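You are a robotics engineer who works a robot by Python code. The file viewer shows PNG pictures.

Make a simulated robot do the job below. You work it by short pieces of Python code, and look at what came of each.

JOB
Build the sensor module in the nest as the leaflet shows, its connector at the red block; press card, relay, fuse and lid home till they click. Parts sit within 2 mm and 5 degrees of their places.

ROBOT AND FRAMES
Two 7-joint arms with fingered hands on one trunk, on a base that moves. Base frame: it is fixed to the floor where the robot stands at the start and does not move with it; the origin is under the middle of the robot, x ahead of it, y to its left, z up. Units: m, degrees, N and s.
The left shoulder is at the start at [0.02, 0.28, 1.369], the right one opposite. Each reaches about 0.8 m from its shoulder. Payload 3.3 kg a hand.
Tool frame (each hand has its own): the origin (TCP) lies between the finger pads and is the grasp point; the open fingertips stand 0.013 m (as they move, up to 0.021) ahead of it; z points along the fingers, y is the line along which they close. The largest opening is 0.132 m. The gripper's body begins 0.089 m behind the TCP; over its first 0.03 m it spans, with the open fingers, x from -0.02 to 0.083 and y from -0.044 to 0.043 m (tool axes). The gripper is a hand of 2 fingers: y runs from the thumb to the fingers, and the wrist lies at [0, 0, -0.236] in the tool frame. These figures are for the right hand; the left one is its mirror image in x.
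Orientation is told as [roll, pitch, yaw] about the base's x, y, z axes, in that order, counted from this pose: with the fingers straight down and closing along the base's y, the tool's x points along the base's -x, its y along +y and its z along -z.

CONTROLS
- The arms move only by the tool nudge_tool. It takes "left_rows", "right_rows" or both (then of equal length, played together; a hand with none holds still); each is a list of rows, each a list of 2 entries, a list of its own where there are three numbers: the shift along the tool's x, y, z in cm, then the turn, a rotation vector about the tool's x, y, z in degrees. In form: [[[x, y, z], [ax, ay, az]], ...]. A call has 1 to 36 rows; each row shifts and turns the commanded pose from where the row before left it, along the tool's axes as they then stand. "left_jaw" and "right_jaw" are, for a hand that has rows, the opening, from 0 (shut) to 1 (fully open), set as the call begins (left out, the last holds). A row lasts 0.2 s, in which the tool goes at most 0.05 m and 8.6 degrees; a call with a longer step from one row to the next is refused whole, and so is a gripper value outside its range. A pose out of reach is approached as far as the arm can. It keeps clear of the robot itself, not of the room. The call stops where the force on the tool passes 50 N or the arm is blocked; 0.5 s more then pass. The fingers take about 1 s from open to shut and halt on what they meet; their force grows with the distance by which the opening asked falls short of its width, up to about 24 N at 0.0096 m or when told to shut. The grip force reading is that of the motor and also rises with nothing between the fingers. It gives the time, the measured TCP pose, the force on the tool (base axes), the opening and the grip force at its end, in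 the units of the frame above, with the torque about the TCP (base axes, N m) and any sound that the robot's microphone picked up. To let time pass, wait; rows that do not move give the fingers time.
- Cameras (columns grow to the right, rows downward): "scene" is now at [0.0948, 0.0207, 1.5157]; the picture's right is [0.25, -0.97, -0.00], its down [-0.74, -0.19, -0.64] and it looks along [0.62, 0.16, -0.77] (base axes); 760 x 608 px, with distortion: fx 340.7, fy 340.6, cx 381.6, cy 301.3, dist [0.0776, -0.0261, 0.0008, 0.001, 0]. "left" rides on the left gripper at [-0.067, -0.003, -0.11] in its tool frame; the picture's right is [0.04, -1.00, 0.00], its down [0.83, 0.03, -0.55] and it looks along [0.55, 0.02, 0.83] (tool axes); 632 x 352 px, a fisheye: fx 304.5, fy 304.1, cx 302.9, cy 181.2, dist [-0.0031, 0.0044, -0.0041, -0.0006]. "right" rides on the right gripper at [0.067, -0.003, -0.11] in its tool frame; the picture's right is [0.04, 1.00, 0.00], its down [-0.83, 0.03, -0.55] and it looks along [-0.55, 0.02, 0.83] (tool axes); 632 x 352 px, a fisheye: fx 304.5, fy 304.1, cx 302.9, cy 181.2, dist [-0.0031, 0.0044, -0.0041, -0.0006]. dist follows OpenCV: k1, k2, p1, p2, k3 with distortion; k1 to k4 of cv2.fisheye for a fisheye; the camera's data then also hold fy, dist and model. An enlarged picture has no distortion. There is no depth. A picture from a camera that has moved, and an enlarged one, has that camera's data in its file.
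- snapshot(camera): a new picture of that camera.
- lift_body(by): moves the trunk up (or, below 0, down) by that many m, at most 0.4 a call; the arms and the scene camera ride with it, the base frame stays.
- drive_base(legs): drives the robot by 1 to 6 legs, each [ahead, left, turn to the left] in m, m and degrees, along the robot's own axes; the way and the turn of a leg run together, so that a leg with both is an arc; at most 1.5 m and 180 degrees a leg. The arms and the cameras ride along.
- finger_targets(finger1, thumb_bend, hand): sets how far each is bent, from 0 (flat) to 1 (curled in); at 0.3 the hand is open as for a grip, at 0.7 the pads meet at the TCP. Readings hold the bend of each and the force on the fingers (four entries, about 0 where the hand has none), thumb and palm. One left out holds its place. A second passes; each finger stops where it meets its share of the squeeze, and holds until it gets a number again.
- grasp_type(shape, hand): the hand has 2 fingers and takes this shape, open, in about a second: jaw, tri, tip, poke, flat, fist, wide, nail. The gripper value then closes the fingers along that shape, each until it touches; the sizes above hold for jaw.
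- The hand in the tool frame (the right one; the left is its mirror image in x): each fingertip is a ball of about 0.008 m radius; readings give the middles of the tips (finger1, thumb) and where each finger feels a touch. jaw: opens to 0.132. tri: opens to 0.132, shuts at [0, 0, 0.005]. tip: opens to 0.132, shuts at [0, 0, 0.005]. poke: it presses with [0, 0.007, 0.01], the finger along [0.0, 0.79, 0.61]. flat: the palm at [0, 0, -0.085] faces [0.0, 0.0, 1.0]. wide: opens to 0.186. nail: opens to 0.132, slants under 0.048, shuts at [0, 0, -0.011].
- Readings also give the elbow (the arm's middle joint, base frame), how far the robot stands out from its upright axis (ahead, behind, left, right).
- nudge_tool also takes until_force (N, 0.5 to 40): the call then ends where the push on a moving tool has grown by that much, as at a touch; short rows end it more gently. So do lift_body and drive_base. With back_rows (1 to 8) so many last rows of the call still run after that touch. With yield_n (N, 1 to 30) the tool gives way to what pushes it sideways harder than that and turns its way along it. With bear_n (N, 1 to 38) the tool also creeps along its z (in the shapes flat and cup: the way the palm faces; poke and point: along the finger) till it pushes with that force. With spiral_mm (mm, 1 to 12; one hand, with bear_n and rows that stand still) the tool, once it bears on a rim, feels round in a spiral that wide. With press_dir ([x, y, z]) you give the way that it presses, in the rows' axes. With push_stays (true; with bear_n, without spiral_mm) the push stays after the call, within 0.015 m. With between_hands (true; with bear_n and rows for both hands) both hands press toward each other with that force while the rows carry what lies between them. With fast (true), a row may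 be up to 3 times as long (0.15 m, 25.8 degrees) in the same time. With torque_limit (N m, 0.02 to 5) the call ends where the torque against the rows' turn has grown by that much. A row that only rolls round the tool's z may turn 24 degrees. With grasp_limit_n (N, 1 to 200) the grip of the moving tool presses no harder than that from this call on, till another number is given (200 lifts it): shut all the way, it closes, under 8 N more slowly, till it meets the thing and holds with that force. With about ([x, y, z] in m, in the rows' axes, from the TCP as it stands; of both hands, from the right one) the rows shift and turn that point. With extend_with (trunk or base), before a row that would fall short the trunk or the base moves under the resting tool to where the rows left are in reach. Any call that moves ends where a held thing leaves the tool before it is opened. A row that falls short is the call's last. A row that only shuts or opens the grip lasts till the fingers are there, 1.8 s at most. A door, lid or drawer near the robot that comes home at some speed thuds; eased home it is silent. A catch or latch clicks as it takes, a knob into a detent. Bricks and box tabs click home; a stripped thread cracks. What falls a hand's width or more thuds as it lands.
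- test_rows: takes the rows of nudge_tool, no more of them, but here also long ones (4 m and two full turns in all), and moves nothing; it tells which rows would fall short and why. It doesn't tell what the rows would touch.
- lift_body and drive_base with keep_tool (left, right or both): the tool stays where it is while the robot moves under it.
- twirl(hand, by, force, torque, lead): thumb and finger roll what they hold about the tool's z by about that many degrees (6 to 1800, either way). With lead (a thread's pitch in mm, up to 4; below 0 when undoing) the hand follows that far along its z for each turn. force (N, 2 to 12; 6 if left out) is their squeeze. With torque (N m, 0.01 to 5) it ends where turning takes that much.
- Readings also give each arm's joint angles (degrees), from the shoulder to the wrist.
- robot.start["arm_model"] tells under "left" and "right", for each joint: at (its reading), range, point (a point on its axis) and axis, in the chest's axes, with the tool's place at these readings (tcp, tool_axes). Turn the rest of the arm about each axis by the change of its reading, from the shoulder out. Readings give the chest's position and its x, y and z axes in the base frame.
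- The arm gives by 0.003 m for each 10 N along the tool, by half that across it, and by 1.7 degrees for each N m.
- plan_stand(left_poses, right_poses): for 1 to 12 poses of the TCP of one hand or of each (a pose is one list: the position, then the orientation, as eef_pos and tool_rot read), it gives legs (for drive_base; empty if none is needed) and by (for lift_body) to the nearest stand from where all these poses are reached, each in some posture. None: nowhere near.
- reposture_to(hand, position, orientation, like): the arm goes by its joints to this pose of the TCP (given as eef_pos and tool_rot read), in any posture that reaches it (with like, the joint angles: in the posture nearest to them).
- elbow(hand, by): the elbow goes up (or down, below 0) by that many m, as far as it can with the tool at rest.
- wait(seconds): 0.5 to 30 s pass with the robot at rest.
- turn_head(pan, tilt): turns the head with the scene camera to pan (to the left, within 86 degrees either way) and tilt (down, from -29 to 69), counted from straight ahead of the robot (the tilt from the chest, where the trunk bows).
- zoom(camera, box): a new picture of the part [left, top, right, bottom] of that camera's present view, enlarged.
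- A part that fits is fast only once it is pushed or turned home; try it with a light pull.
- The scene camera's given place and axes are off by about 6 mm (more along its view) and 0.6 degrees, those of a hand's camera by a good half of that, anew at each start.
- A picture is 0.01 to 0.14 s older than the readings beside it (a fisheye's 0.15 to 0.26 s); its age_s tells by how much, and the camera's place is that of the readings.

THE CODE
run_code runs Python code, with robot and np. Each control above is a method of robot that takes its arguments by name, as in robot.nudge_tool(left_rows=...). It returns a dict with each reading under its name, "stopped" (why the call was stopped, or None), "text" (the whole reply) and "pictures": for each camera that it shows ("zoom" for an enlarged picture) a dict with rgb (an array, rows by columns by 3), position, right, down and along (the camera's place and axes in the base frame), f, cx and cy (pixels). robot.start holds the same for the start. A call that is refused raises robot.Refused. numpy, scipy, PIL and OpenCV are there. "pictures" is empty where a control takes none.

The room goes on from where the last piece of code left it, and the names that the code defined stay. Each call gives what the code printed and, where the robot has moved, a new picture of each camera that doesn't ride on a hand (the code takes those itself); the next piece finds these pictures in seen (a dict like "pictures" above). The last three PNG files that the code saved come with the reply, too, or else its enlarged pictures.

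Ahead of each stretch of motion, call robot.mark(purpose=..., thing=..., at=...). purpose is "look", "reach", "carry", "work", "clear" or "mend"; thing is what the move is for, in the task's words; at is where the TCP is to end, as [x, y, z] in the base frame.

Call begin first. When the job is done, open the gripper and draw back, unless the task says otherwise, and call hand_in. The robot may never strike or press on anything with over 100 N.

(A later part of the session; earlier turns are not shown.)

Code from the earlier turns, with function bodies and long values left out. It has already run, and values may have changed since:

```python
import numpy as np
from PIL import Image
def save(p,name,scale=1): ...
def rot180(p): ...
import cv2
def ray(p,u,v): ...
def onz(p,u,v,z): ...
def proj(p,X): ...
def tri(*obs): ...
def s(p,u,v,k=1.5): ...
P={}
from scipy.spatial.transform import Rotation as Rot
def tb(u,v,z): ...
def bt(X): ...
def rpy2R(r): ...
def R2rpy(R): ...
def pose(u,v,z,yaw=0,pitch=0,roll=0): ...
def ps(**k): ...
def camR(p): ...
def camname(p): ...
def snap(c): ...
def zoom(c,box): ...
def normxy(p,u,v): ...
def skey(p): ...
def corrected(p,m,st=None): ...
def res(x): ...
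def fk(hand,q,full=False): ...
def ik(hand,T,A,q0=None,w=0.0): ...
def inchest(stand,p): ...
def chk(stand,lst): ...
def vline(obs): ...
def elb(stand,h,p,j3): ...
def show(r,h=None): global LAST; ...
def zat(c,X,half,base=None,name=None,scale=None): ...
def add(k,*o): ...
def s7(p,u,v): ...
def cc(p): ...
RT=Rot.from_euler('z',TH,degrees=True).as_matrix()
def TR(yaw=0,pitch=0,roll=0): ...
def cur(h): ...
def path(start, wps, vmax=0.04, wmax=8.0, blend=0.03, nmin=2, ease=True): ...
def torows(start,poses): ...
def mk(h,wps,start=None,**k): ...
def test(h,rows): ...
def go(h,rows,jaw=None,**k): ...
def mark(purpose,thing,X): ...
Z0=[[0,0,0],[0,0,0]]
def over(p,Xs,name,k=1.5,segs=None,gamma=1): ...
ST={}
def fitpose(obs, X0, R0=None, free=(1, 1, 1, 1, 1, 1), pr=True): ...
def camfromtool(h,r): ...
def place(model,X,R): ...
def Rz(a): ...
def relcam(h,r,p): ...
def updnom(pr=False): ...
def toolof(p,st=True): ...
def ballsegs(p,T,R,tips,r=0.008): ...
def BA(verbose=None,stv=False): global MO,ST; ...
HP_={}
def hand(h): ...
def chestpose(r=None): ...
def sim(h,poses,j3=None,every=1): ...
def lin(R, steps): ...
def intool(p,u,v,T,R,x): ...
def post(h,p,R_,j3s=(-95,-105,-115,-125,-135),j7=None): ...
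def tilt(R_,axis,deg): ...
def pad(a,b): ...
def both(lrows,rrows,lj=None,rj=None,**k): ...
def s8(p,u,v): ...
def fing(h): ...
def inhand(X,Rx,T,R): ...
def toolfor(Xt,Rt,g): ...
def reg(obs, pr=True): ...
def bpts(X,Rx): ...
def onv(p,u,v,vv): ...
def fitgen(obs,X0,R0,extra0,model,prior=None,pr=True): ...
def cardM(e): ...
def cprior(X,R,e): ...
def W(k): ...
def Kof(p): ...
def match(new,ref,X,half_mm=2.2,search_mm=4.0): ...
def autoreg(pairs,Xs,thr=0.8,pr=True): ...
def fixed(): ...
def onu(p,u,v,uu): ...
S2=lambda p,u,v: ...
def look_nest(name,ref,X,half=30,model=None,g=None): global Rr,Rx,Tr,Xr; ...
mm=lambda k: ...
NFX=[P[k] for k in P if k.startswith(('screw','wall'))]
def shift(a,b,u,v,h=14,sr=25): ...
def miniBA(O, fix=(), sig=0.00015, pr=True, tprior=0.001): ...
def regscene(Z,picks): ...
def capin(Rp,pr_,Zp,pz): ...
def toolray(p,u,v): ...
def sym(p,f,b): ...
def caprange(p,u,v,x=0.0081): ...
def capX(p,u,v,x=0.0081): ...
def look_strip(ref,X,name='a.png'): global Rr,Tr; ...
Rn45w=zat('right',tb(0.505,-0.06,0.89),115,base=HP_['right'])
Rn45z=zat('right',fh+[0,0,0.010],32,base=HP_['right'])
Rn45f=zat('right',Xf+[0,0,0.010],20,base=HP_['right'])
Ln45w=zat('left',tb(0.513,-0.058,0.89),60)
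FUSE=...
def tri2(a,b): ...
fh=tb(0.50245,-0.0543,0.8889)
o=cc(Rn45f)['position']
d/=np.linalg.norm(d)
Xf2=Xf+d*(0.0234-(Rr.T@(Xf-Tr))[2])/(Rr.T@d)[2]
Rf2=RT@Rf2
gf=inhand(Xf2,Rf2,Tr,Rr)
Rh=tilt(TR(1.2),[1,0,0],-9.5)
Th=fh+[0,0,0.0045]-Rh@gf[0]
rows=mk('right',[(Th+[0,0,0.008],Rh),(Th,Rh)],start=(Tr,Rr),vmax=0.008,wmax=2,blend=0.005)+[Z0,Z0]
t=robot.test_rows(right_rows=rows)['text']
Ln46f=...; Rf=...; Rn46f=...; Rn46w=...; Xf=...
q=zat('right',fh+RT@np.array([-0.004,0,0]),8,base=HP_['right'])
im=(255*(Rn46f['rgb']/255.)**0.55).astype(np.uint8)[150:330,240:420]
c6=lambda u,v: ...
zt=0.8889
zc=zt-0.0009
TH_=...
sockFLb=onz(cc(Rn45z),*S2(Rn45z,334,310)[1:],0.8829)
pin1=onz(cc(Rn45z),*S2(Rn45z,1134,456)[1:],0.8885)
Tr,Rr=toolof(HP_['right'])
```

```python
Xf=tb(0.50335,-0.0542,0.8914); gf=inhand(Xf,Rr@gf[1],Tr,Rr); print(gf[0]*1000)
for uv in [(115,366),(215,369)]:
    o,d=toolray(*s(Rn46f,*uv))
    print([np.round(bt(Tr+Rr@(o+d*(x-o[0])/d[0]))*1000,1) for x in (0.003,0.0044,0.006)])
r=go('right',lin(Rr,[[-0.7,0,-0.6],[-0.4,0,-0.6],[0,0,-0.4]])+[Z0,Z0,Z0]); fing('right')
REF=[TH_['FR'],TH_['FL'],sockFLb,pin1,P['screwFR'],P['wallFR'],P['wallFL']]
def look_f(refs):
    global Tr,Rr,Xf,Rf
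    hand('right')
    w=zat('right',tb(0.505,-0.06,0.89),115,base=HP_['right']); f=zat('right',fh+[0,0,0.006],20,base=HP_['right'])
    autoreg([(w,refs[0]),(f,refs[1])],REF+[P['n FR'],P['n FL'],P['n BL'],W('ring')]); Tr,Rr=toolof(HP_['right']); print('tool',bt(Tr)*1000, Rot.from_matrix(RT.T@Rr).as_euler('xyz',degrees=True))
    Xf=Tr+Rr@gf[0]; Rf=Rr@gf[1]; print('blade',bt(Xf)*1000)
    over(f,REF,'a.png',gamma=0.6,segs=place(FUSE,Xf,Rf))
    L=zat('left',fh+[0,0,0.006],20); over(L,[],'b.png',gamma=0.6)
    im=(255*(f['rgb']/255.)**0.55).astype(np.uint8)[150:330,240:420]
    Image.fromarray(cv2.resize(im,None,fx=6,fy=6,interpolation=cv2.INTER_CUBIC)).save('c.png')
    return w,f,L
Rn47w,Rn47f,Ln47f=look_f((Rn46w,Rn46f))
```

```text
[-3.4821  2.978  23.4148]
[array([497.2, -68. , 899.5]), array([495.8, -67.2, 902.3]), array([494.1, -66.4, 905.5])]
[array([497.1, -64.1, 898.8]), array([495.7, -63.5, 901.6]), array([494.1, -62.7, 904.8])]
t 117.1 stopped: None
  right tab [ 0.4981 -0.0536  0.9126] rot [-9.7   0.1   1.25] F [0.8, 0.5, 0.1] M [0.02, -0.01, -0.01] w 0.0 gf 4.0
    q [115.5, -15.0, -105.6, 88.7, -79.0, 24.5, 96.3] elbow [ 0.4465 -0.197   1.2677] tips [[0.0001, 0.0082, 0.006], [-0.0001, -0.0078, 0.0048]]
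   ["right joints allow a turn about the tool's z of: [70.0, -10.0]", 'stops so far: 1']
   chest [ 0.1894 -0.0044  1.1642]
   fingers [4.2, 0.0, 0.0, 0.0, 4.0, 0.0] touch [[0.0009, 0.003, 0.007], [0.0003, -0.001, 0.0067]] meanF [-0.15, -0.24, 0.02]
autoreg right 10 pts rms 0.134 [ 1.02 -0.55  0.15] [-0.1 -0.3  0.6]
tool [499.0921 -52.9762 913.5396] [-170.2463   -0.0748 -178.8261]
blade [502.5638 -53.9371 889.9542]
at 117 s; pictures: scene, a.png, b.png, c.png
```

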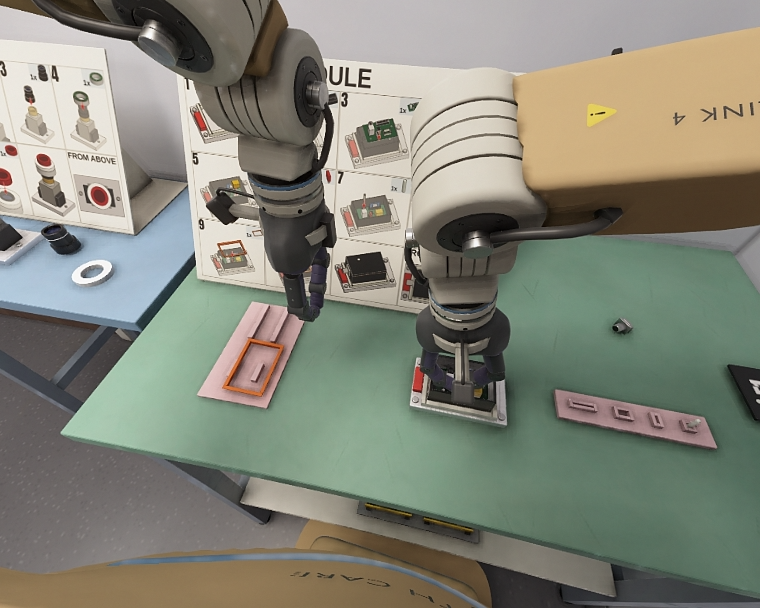

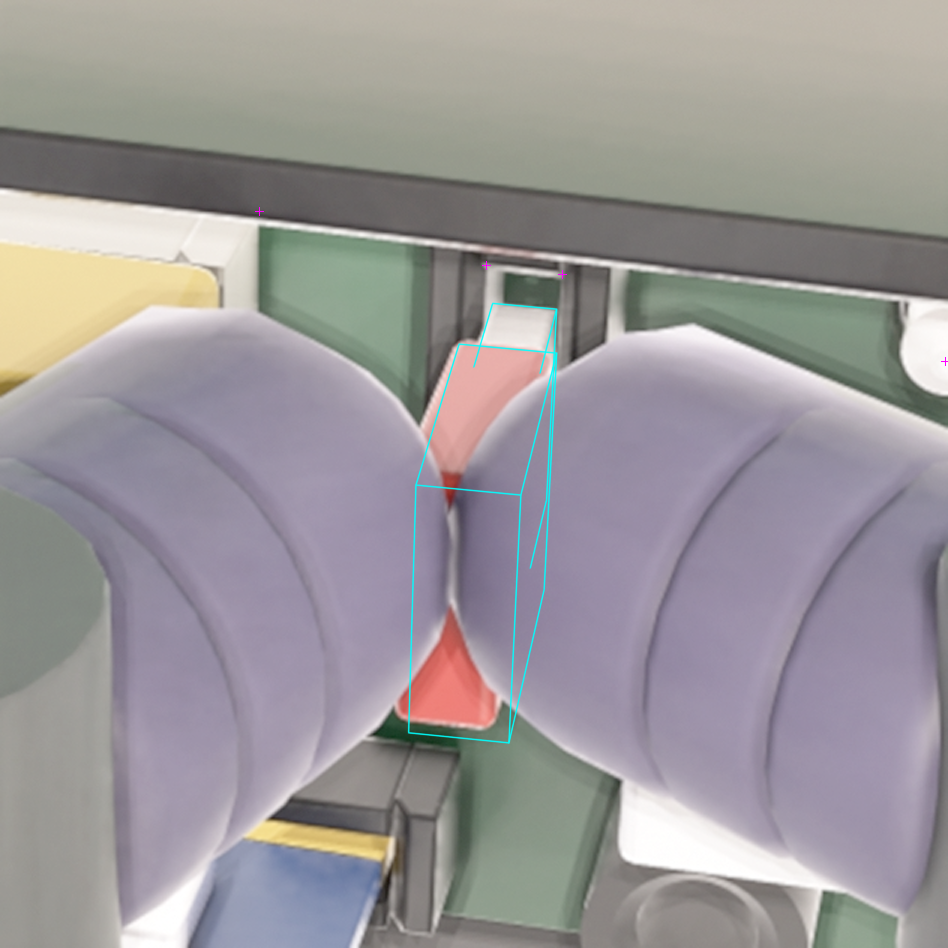

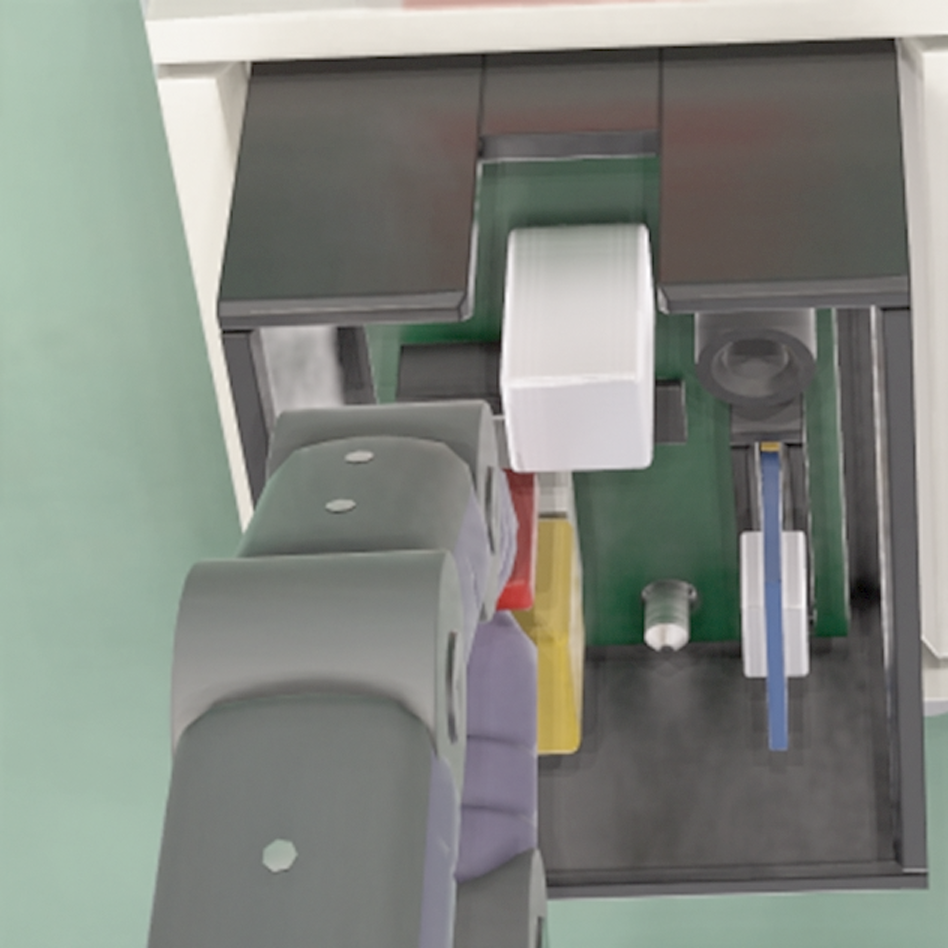

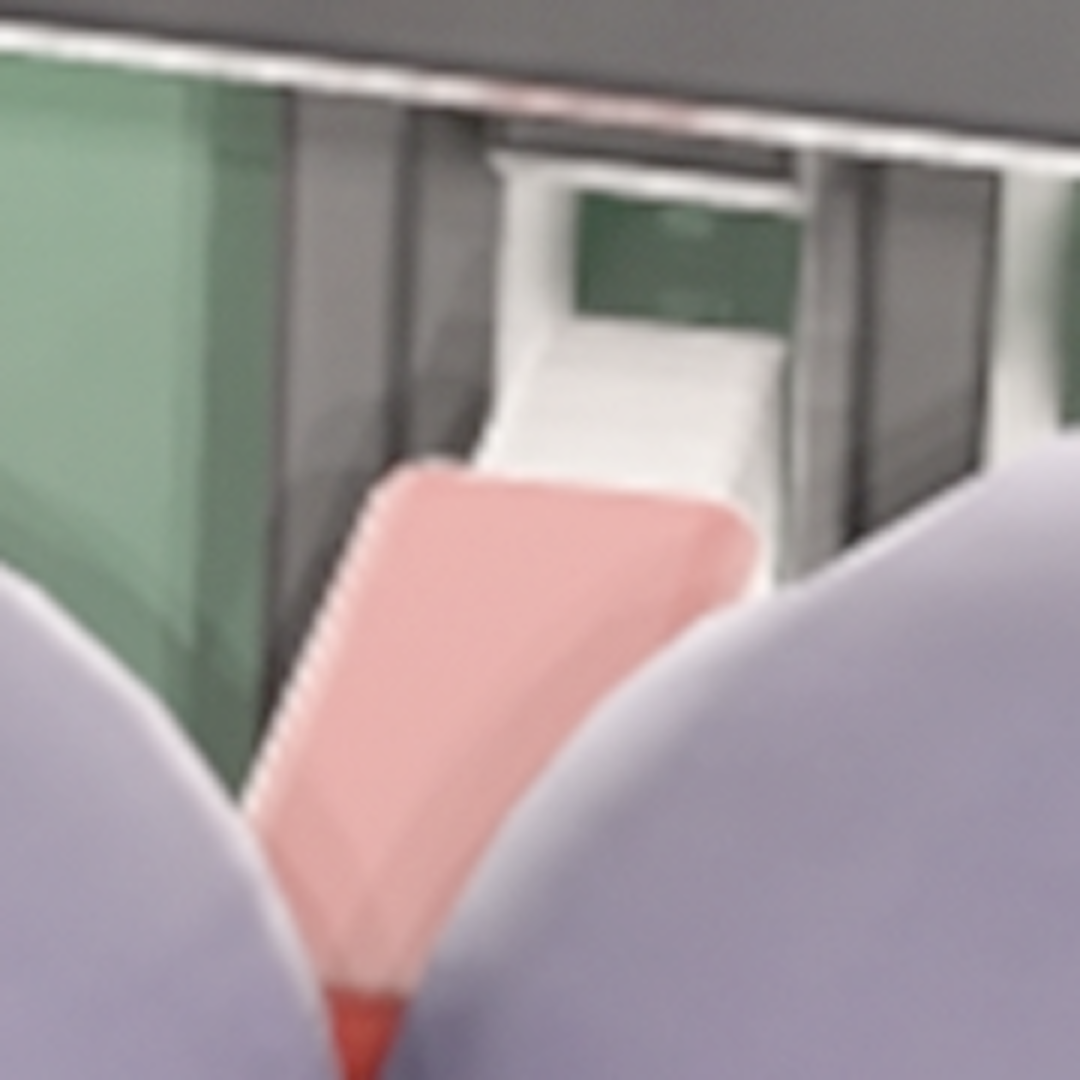

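```python
r=go('right',[Z0,Z0,Z0],grasp_limit_n=1); fing('right')
Rn48w,Rn48f,Ln48f=look_f((Rn47w,Rn47f))
```

```text
t 117.9 stopped: None
  right tab [ 0.4981 -0.0535  0.9127] rot [-9.7   0.1   1.25] F [0.5, 0.2, 0.3] M [0.01, 0.02, 0.0] w 0.0 gf 1.5
    q [115.5, -15.0, -105.6, 88.7, -79.0, 24.5, 96.3] elbow [ 0.4465 -0.197   1.2677] tips [[0.0001, 0.0082, 0.006], [-0.0005, -0.0092, 0.005]]
   ["right joints allow a turn about the tool's z of: [70.0, -10.0]", 'stops so far: 1']
   chest [ 0.1894 -0.0044  1.1642]
   fingers [2.4, 0.1, 0.0, 0.0, 2.5, 0.0] touch [[0.0001, 0.002, 0.0071], [0.0003, -0.0015, 0.007]] meanF [-0.07, -0.14, -0.18]
autoreg right 12 pts rms 0.116 [ 0.62 -0.87  0.01] [-0.4 -0.1  0.1]
tool [498.6732 -53.2552 913.372 ] [-170.2396   -0.1015 -178.8625]
blade [502.1334 -54.2212 889.7852]
at 118 s; pictures: scene, a.png, b.png, c.png
```

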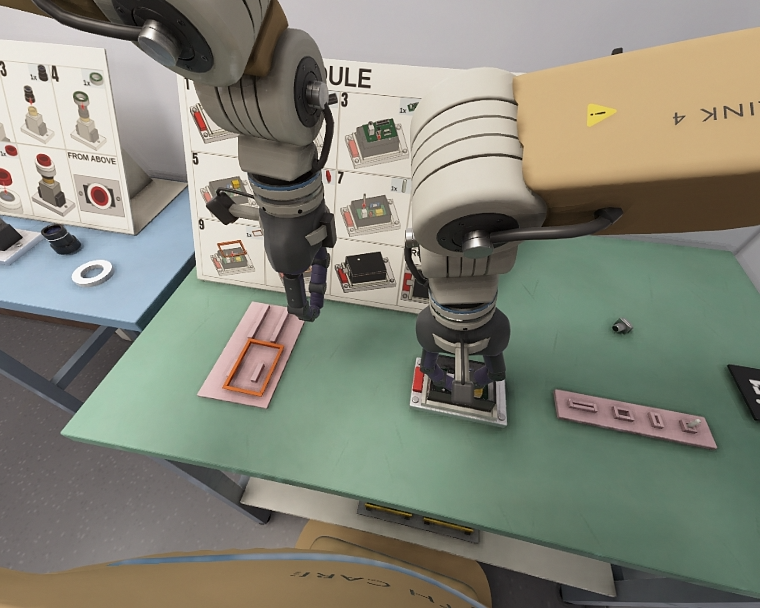

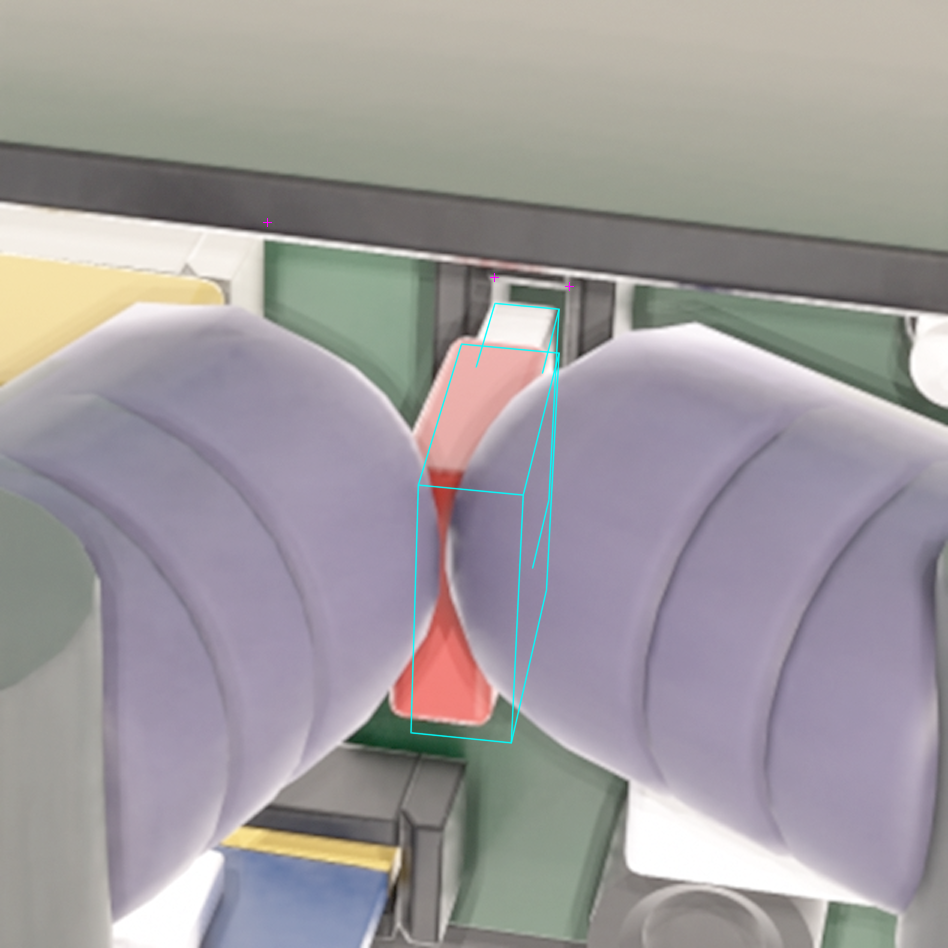

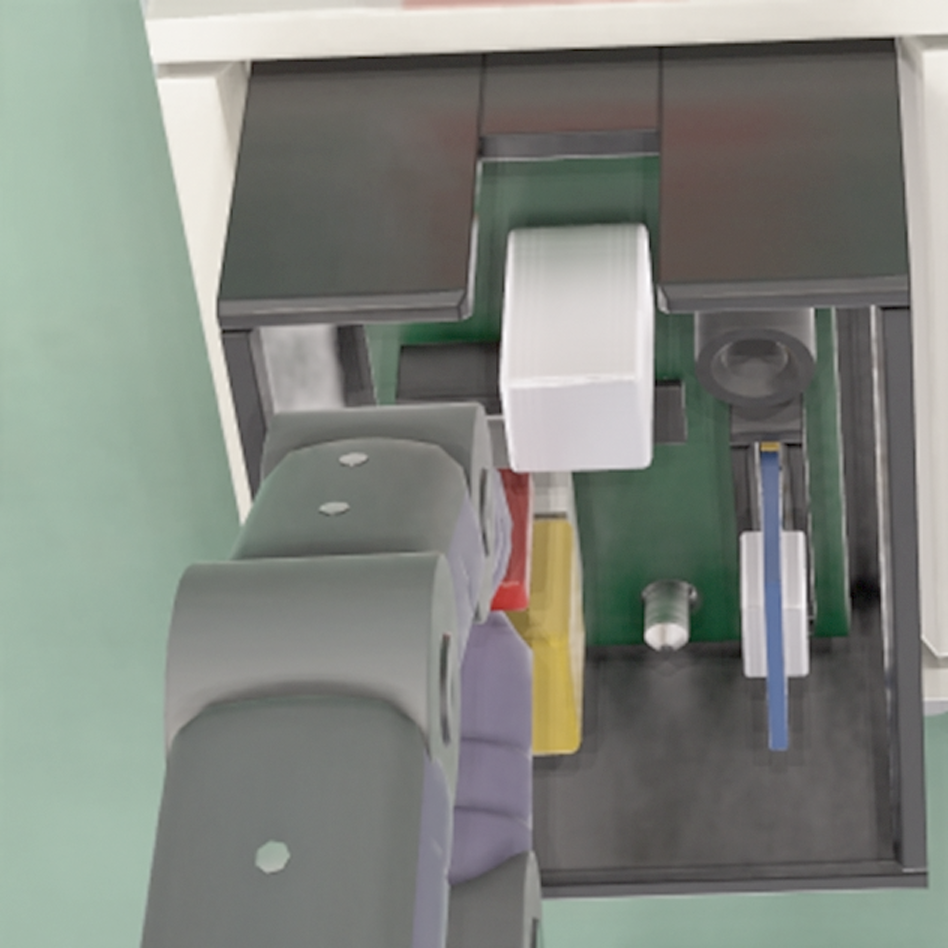

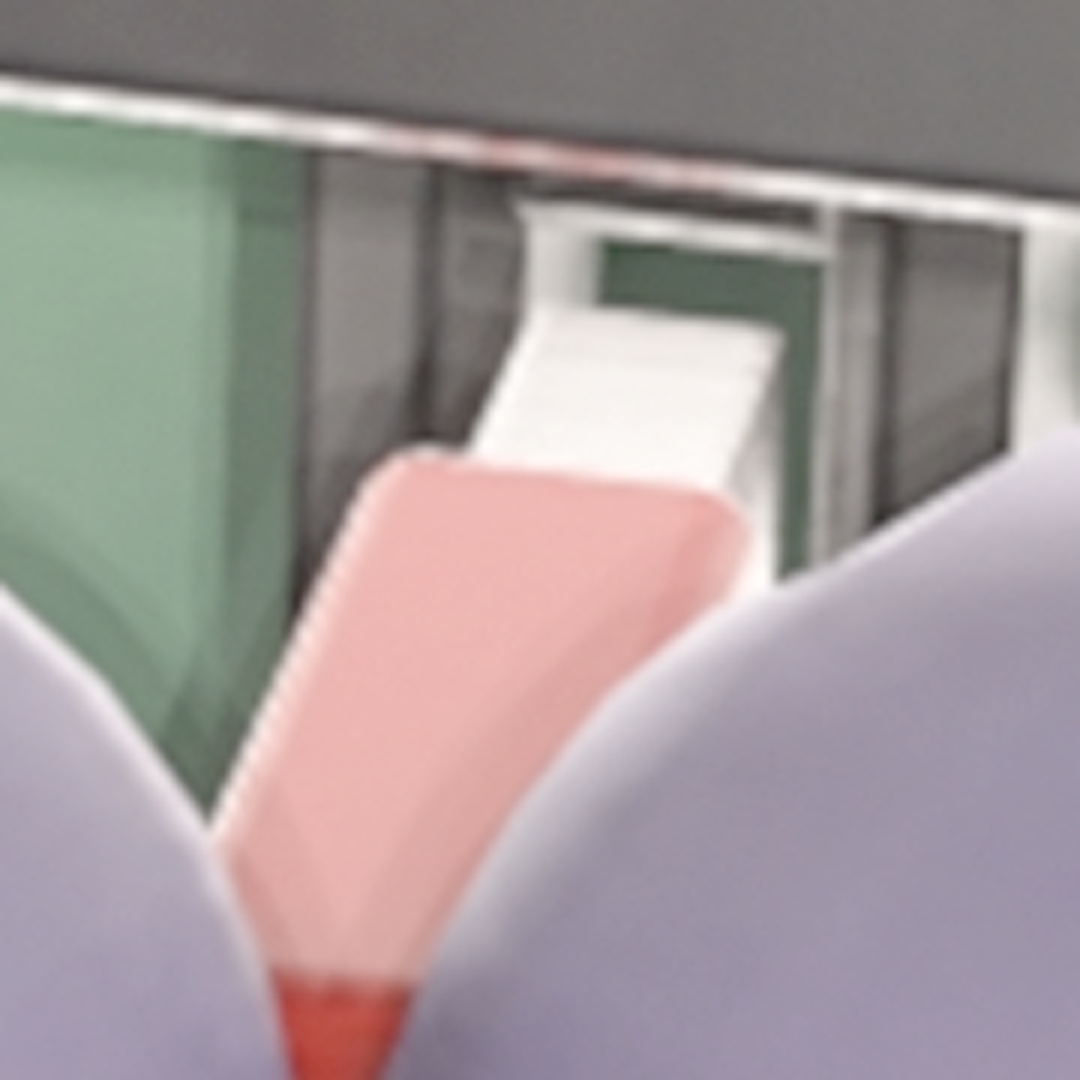

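```python
r=go('right',[Z0,Z0],jaw=0.048); fing('right')
Rn49w,Rn49f,Ln49f=look_f((Rn48w,Rn48f))
```

```text
t 119.3 stopped: None
  right tab [ 0.4989 -0.0534  0.9133] rot [-9.7   0.1   1.25] F [-1.6, 2.1, 0.6] M [0.02, 0.0, -0.02] w 0.0054 gf 0.1
    q [115.6, -15.0, -105.5, 88.7, -79.0, 24.5, 96.3] elbow [ 0.4465 -0.197   1.2677] tips [[0.0002, 0.0126, 0.0064], [-0.0004, -0.0115, 0.004]]
   ["right joints allow a turn about the tool's z of: [70.0, -10.0]", 'stops so far: 1']
   chest [ 0.1893 -0.004   1.1642]
   fingers [0.0, 0.0, 0.0, 0.0, 2.5, 0.1] touch [None, [0.0002, -0.0134, 0.0135]] meanF [-0.29, 1.03, 0.45]
autoreg right 5 pts rms 0.2 [-0.79 -0.64 -0.23] [-1.3  0.4  1.1]
tool [498.3317 -52.3897 913.9187] [-170.3066   -0.1842 -178.6678]
blade [501.7605 -53.3172 890.3256]
at 119 s; pictures: scene, a.png, b.png, c.png
```

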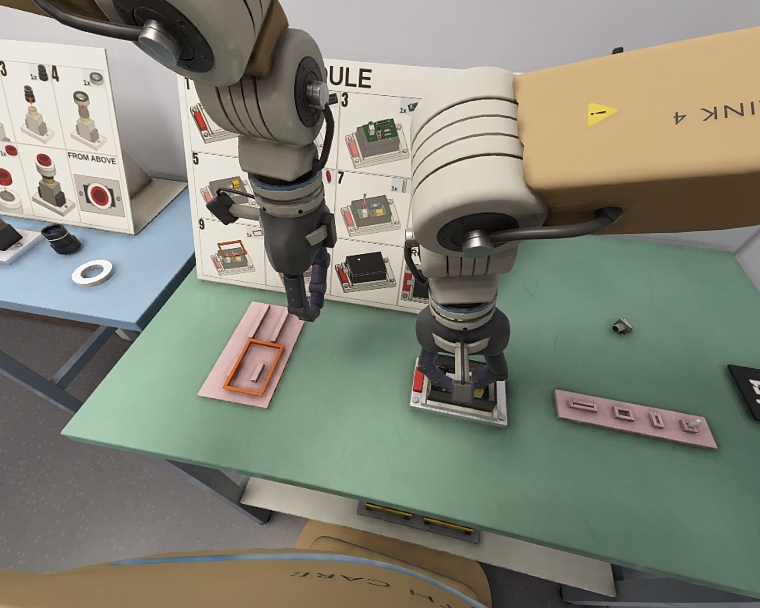

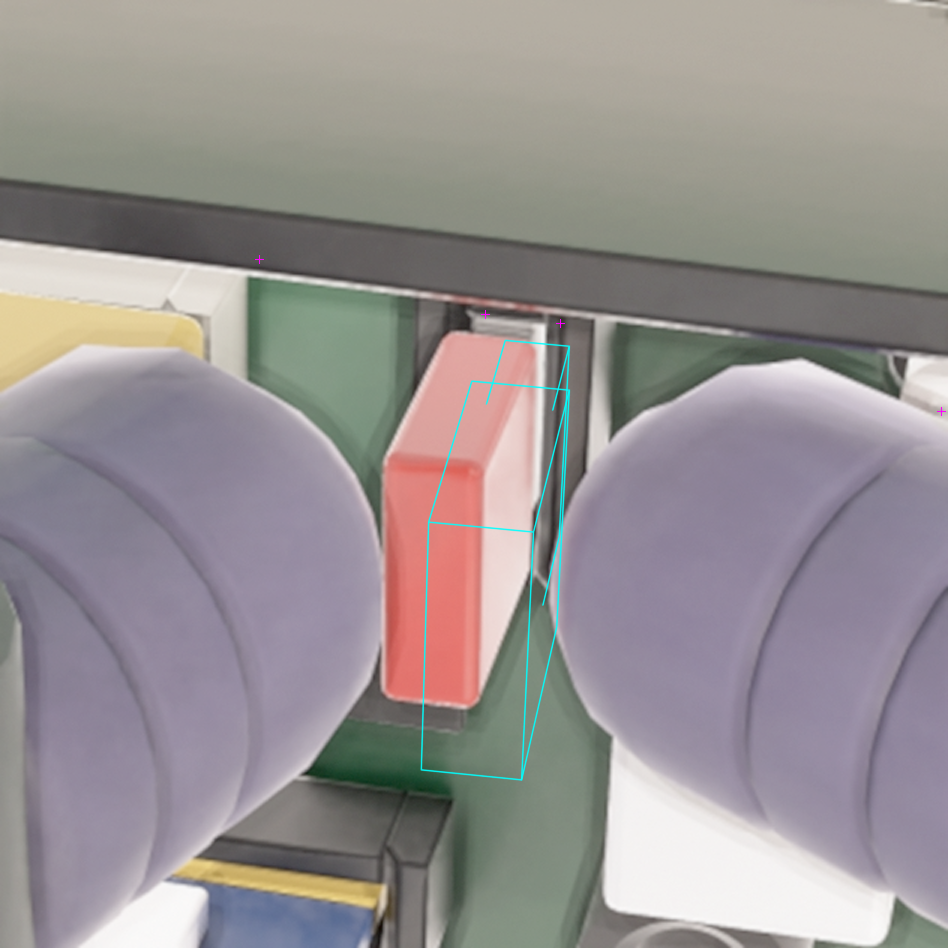

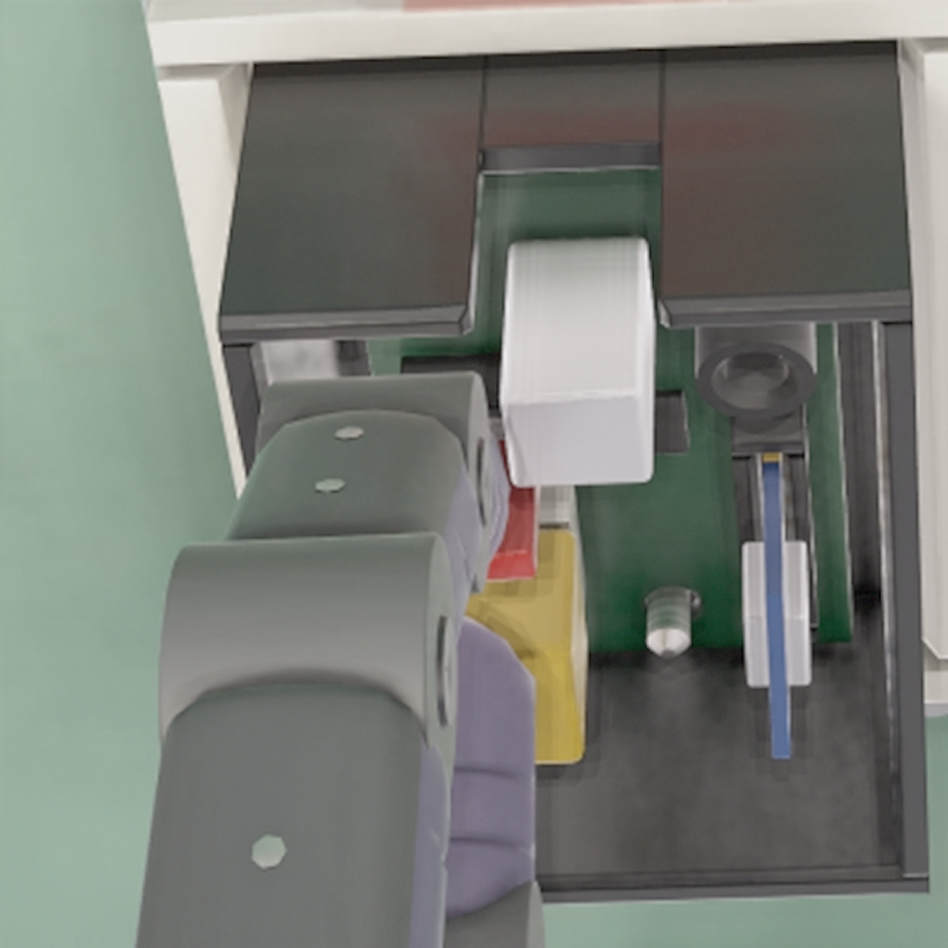

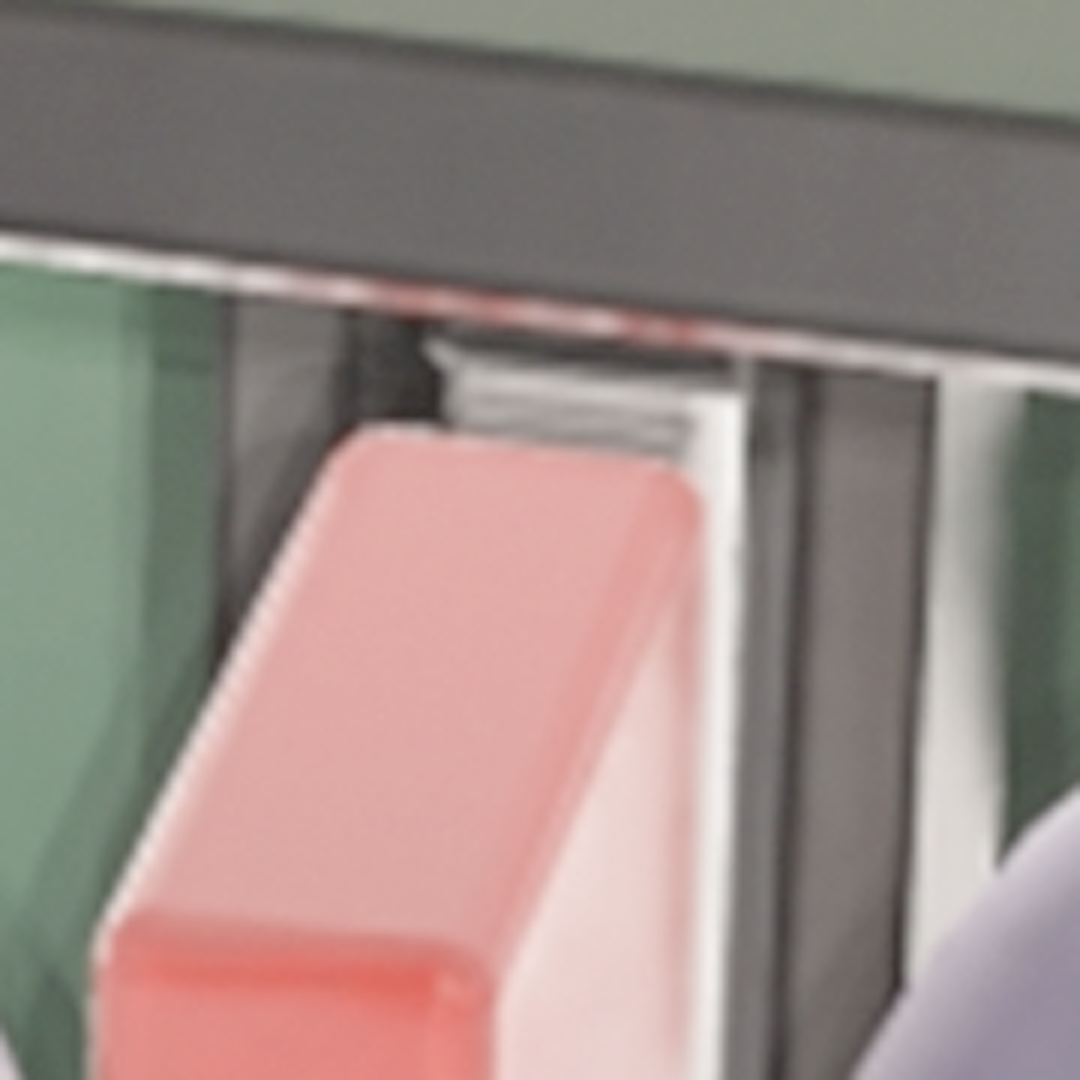

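```python
Tr=tb(0.4988,-0.0531,0.9135)
Rp=tilt(TR(1.0),[1,0,0],2)
tgt=tb(0.5015,-0.0485,0.9240)
rows=mk('right',[(Tr+[0,0,0.007],Rr),(tgt,Rp)],start=(Tr,Rr),vmax=0.005,wmax=4,blend=0.003)+[Z0]
t=robot.test_rows(right_rows=rows)['text']; print(len(rows),t[:200])
mark('work','fuse',tb(0.5015,-0.0485,0.914))
r=go('right',rows); fing('right')
r=go('right',[Z0],jaw=0,grasp_limit_n=20)
hand('right')
Rn50w=zat('right',tb(0.505,-0.06,0.89),115,base=HP_['right']); over(Rn50w,NFX,'a.png',k=2,gamma=0.8)
Rn50f=zat('right',fh+[0,0,0.012],25,base=HP_['right']); over(Rn50f,[],'b.png',gamma=0.6)
Ln50=zat('left',fh+[0,0,0.006],20,name='c.png')
```

```text
8 every row is in reach
right fingertips at the last pose, as now bent (base frame): [[0.48, 0.148, 0.917], [0.489, 0.127, 0.918]]
t 121.0 stopped: None
  right tab [ 0.4992 -0.0491  0.922 ] rot [2.1  0.1  0.95] F [0.1, -0.7, 0.0] M [-0.01, 0.0, 0.0] w 0.0059 gf 0.0
    q [116.7, -3.1, -104.3, 100.3, -67.9, 21.0, 100.8] elbow [ 0.4563 -0.2591  1.2765] tips [[0.0004, 0.0117, 0.005], [0.0001, -0.0122, 0.005]]
   ["right joints allow a turn about the tool's z of: [70.0, -240.0]", 'stops so far: 1']
   chest [ 0.1895 -0.0049  1.1638]
   fingers [0.0, 0.0, 0.0, 0.0, 0.0, 0.1] touch None meanF None
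t 121.9 stopped: None
  right tab [ 0.4993 -0.049   0.9222] rot [2.1  0.1  0.95] F [-0.1, -1.3, -0.4] M [0.0, 0.02, 0.04] w 0.0 gf 19.8
    q [116.7, -3.2, -104.2, 100.2, -68.0, 21.1, 100.8] elbow [ 0.4563 -0.2591  1.2765] tips [[-0.0004, 0.0047, 0.0055], [0.0003, -0.0052, 0.0037]]
   ["right joints allow a turn about the tool's z of: [70.0, -240.0]", 'stops so far: 1']
   chest [ 0.1895 -0.0047  1.1638]
at 122 s; pictures: scene, a.png, b.png, c.png
```

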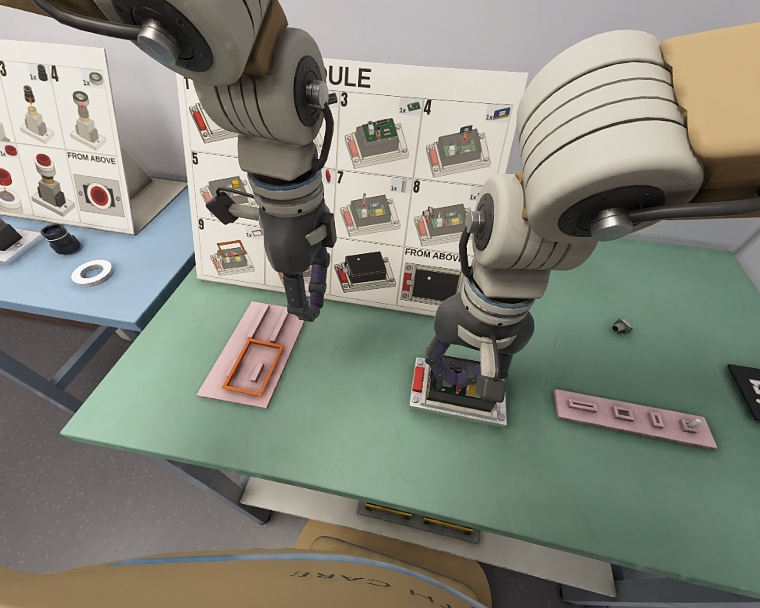

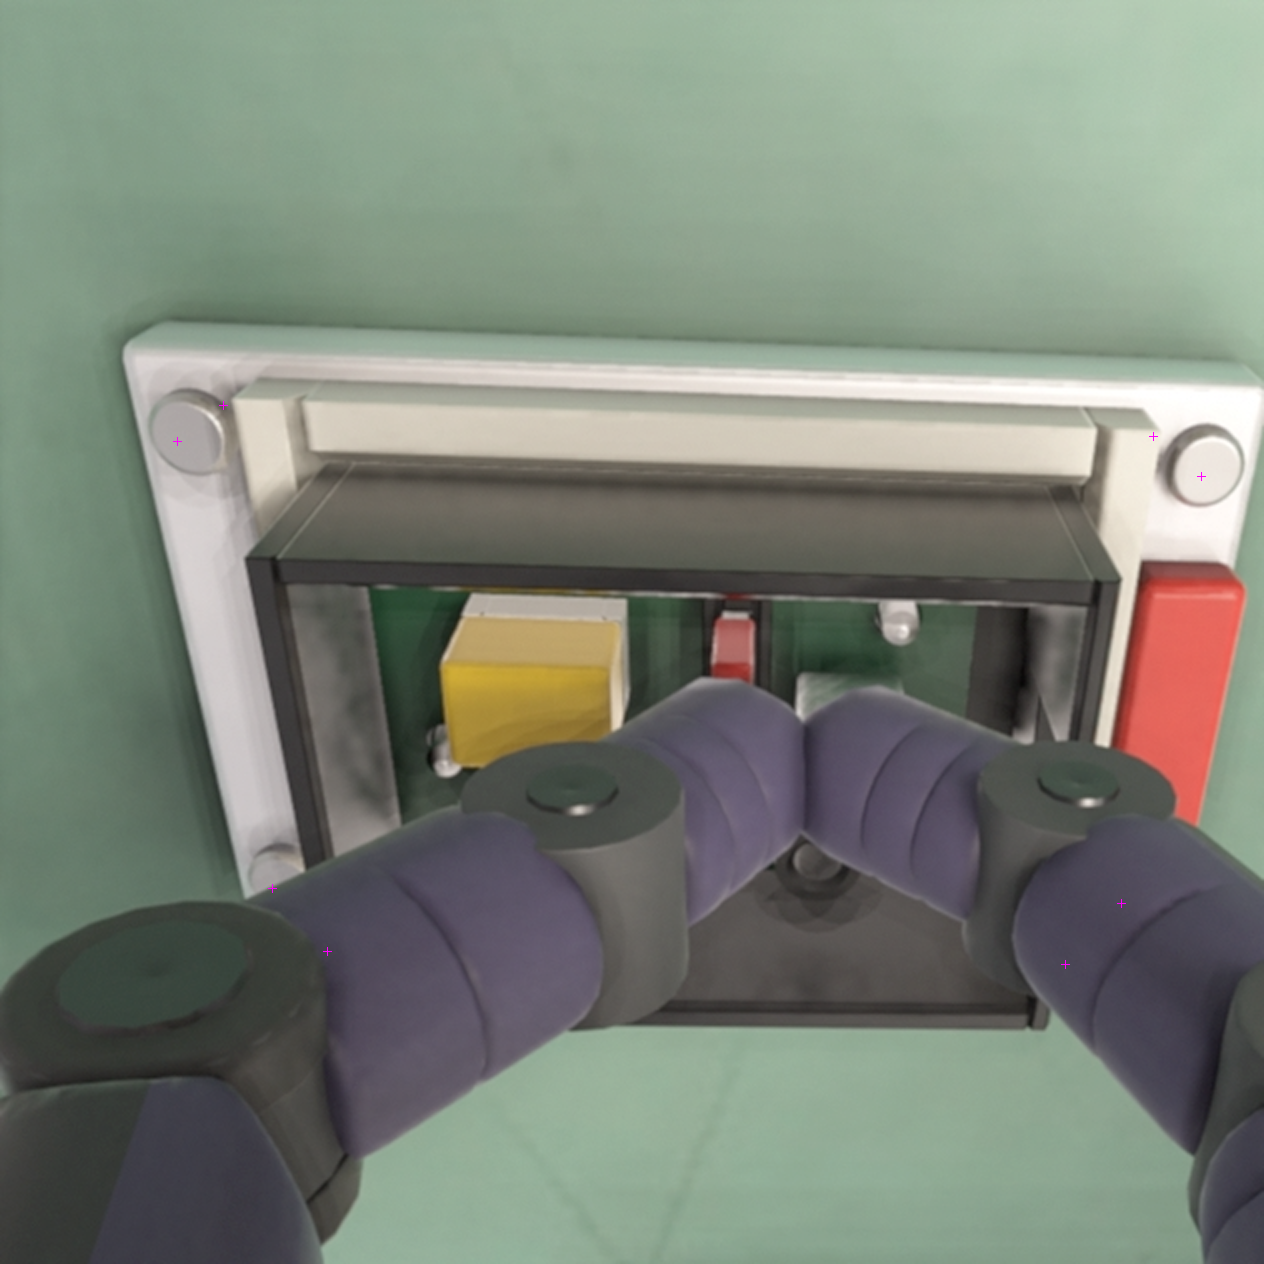

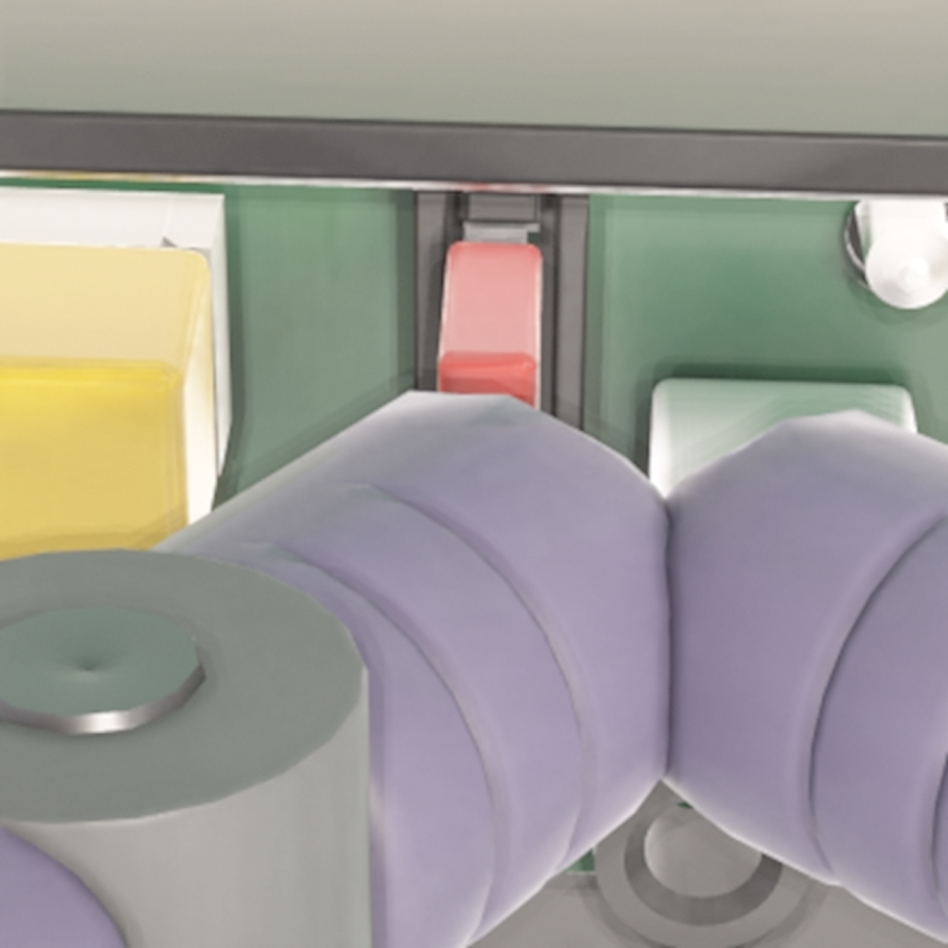

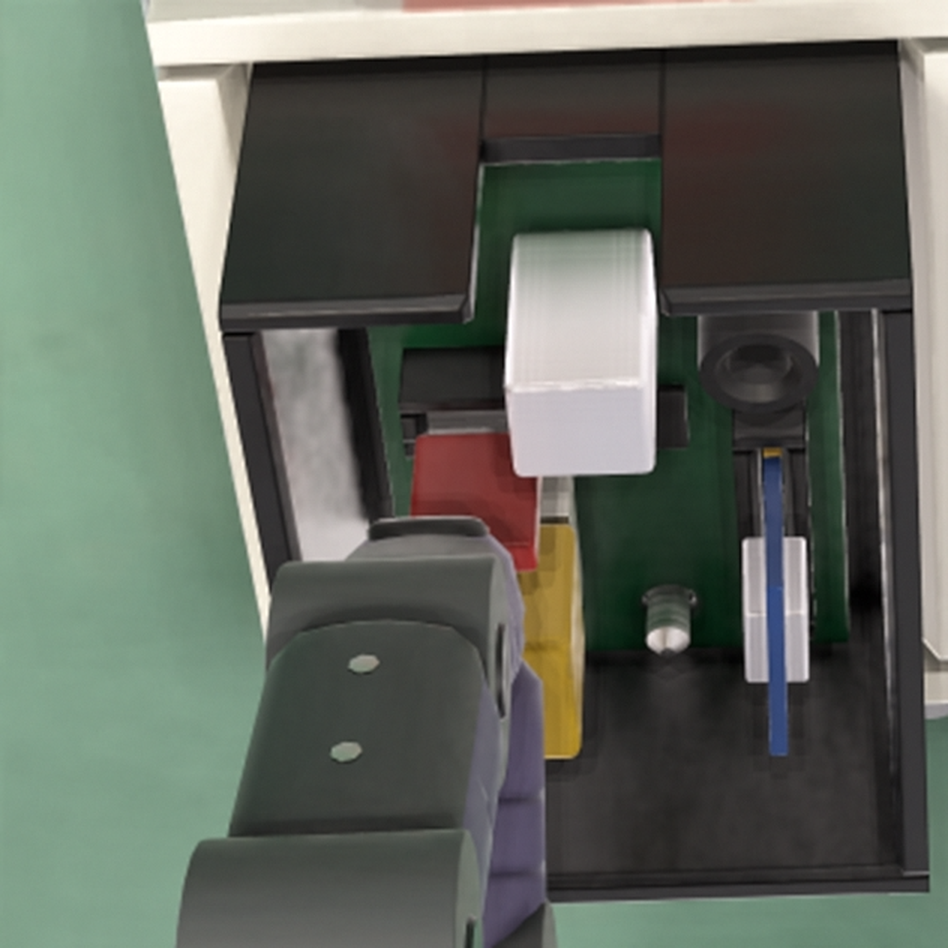

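```python
reg([('screwFR',*S2(Rn50w,186,435)),('screwFL',*S2(Rn50w,1207,468)),('wallFR',*S2(Rn50w,233,398)),('wallFL',*S2(Rn50w,1161,430))])
Tr,Rr=toolof(HP_['right']); print('tool',bt(Tr)*1000, Rot.from_matrix(RT.T@Rr).as_euler('xyz',degrees=True))
print('fuse top front',bt(onz(cc(Rn50f),*s(Rn50f,488,357)[1:],0.9022))*1000)
du=np.clip(501.3-bt(Tr)[0]*1000,-1.5,1.5); print(du)
rows=lin(Rr,[[du/2,0,-1.5],[du/2,0,-2.0]]+[[0,0,-1.5]]*10)
r=go('right',rows,until_force=16); fing('right')
hand('right')
Rn51w=zat('right',tb(0.505,-0.06,0.89),115,base=HP_['right']); over(Rn51w,[],'a.png',k=2,gamma=0.8)
Rn51f=zat('right',fh+[0,0,0.012],25,base=HP_['right']); over(Rn51f,[],'b.png',gamma=0.6)
Ln51=zat('left',fh+[0,0,0.006],20,name='c.png')
```

```text
reg right [ 0.53 -0.79  0.62] [ 0.  -0.3 -0.5] res [0.06 0.18 0.07 0.13]
tool [500.6038 -48.4967 922.8022] [ 177.9996   -0.1648 -179.1164]
fuse top front [497.2119 -54.7958 902.2   ]
0.6962398765094804
t 124.8 stopped: stopped in row 12 (right hand): the force on the tool changed by as much as was asked; the commanded pose now lies on the row's line, as far along as the tool got
  right tab [ 0.5034 -0.05    0.9132] rot [2.   0.2  0.85] F [0.3, -0.2, 3.8] M [0.04, -0.03, -0.02] w 0.0 gf 20.0
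    q [115.4, -3.3, -105.0, 99.8, -67.7, 19.9, 100.2] elbow [ 0.4586 -0.257   1.2721] tips [[-0.0001, 0.0061, 0.0051], [-0.0004, -0.004, 0.0043]]
   ["right joints allow a turn about the tool's z of: [70.0, -230.0]", 'heard: snap', 'stops so far: 1', "stopped in row 12 (right hand): the force on the tool changed by as much as was asked; the commanded pose now lies on the row's line, as far along as the tool got"]
   chest [ 0.1892 -0.0048  1.1638]
   fingers [0.0, 0.0, 0.0, 0.0, 0.0, 0.1] touch None meanF None
at 125 s; pictures: scene, a.png, b.png, c.png
```

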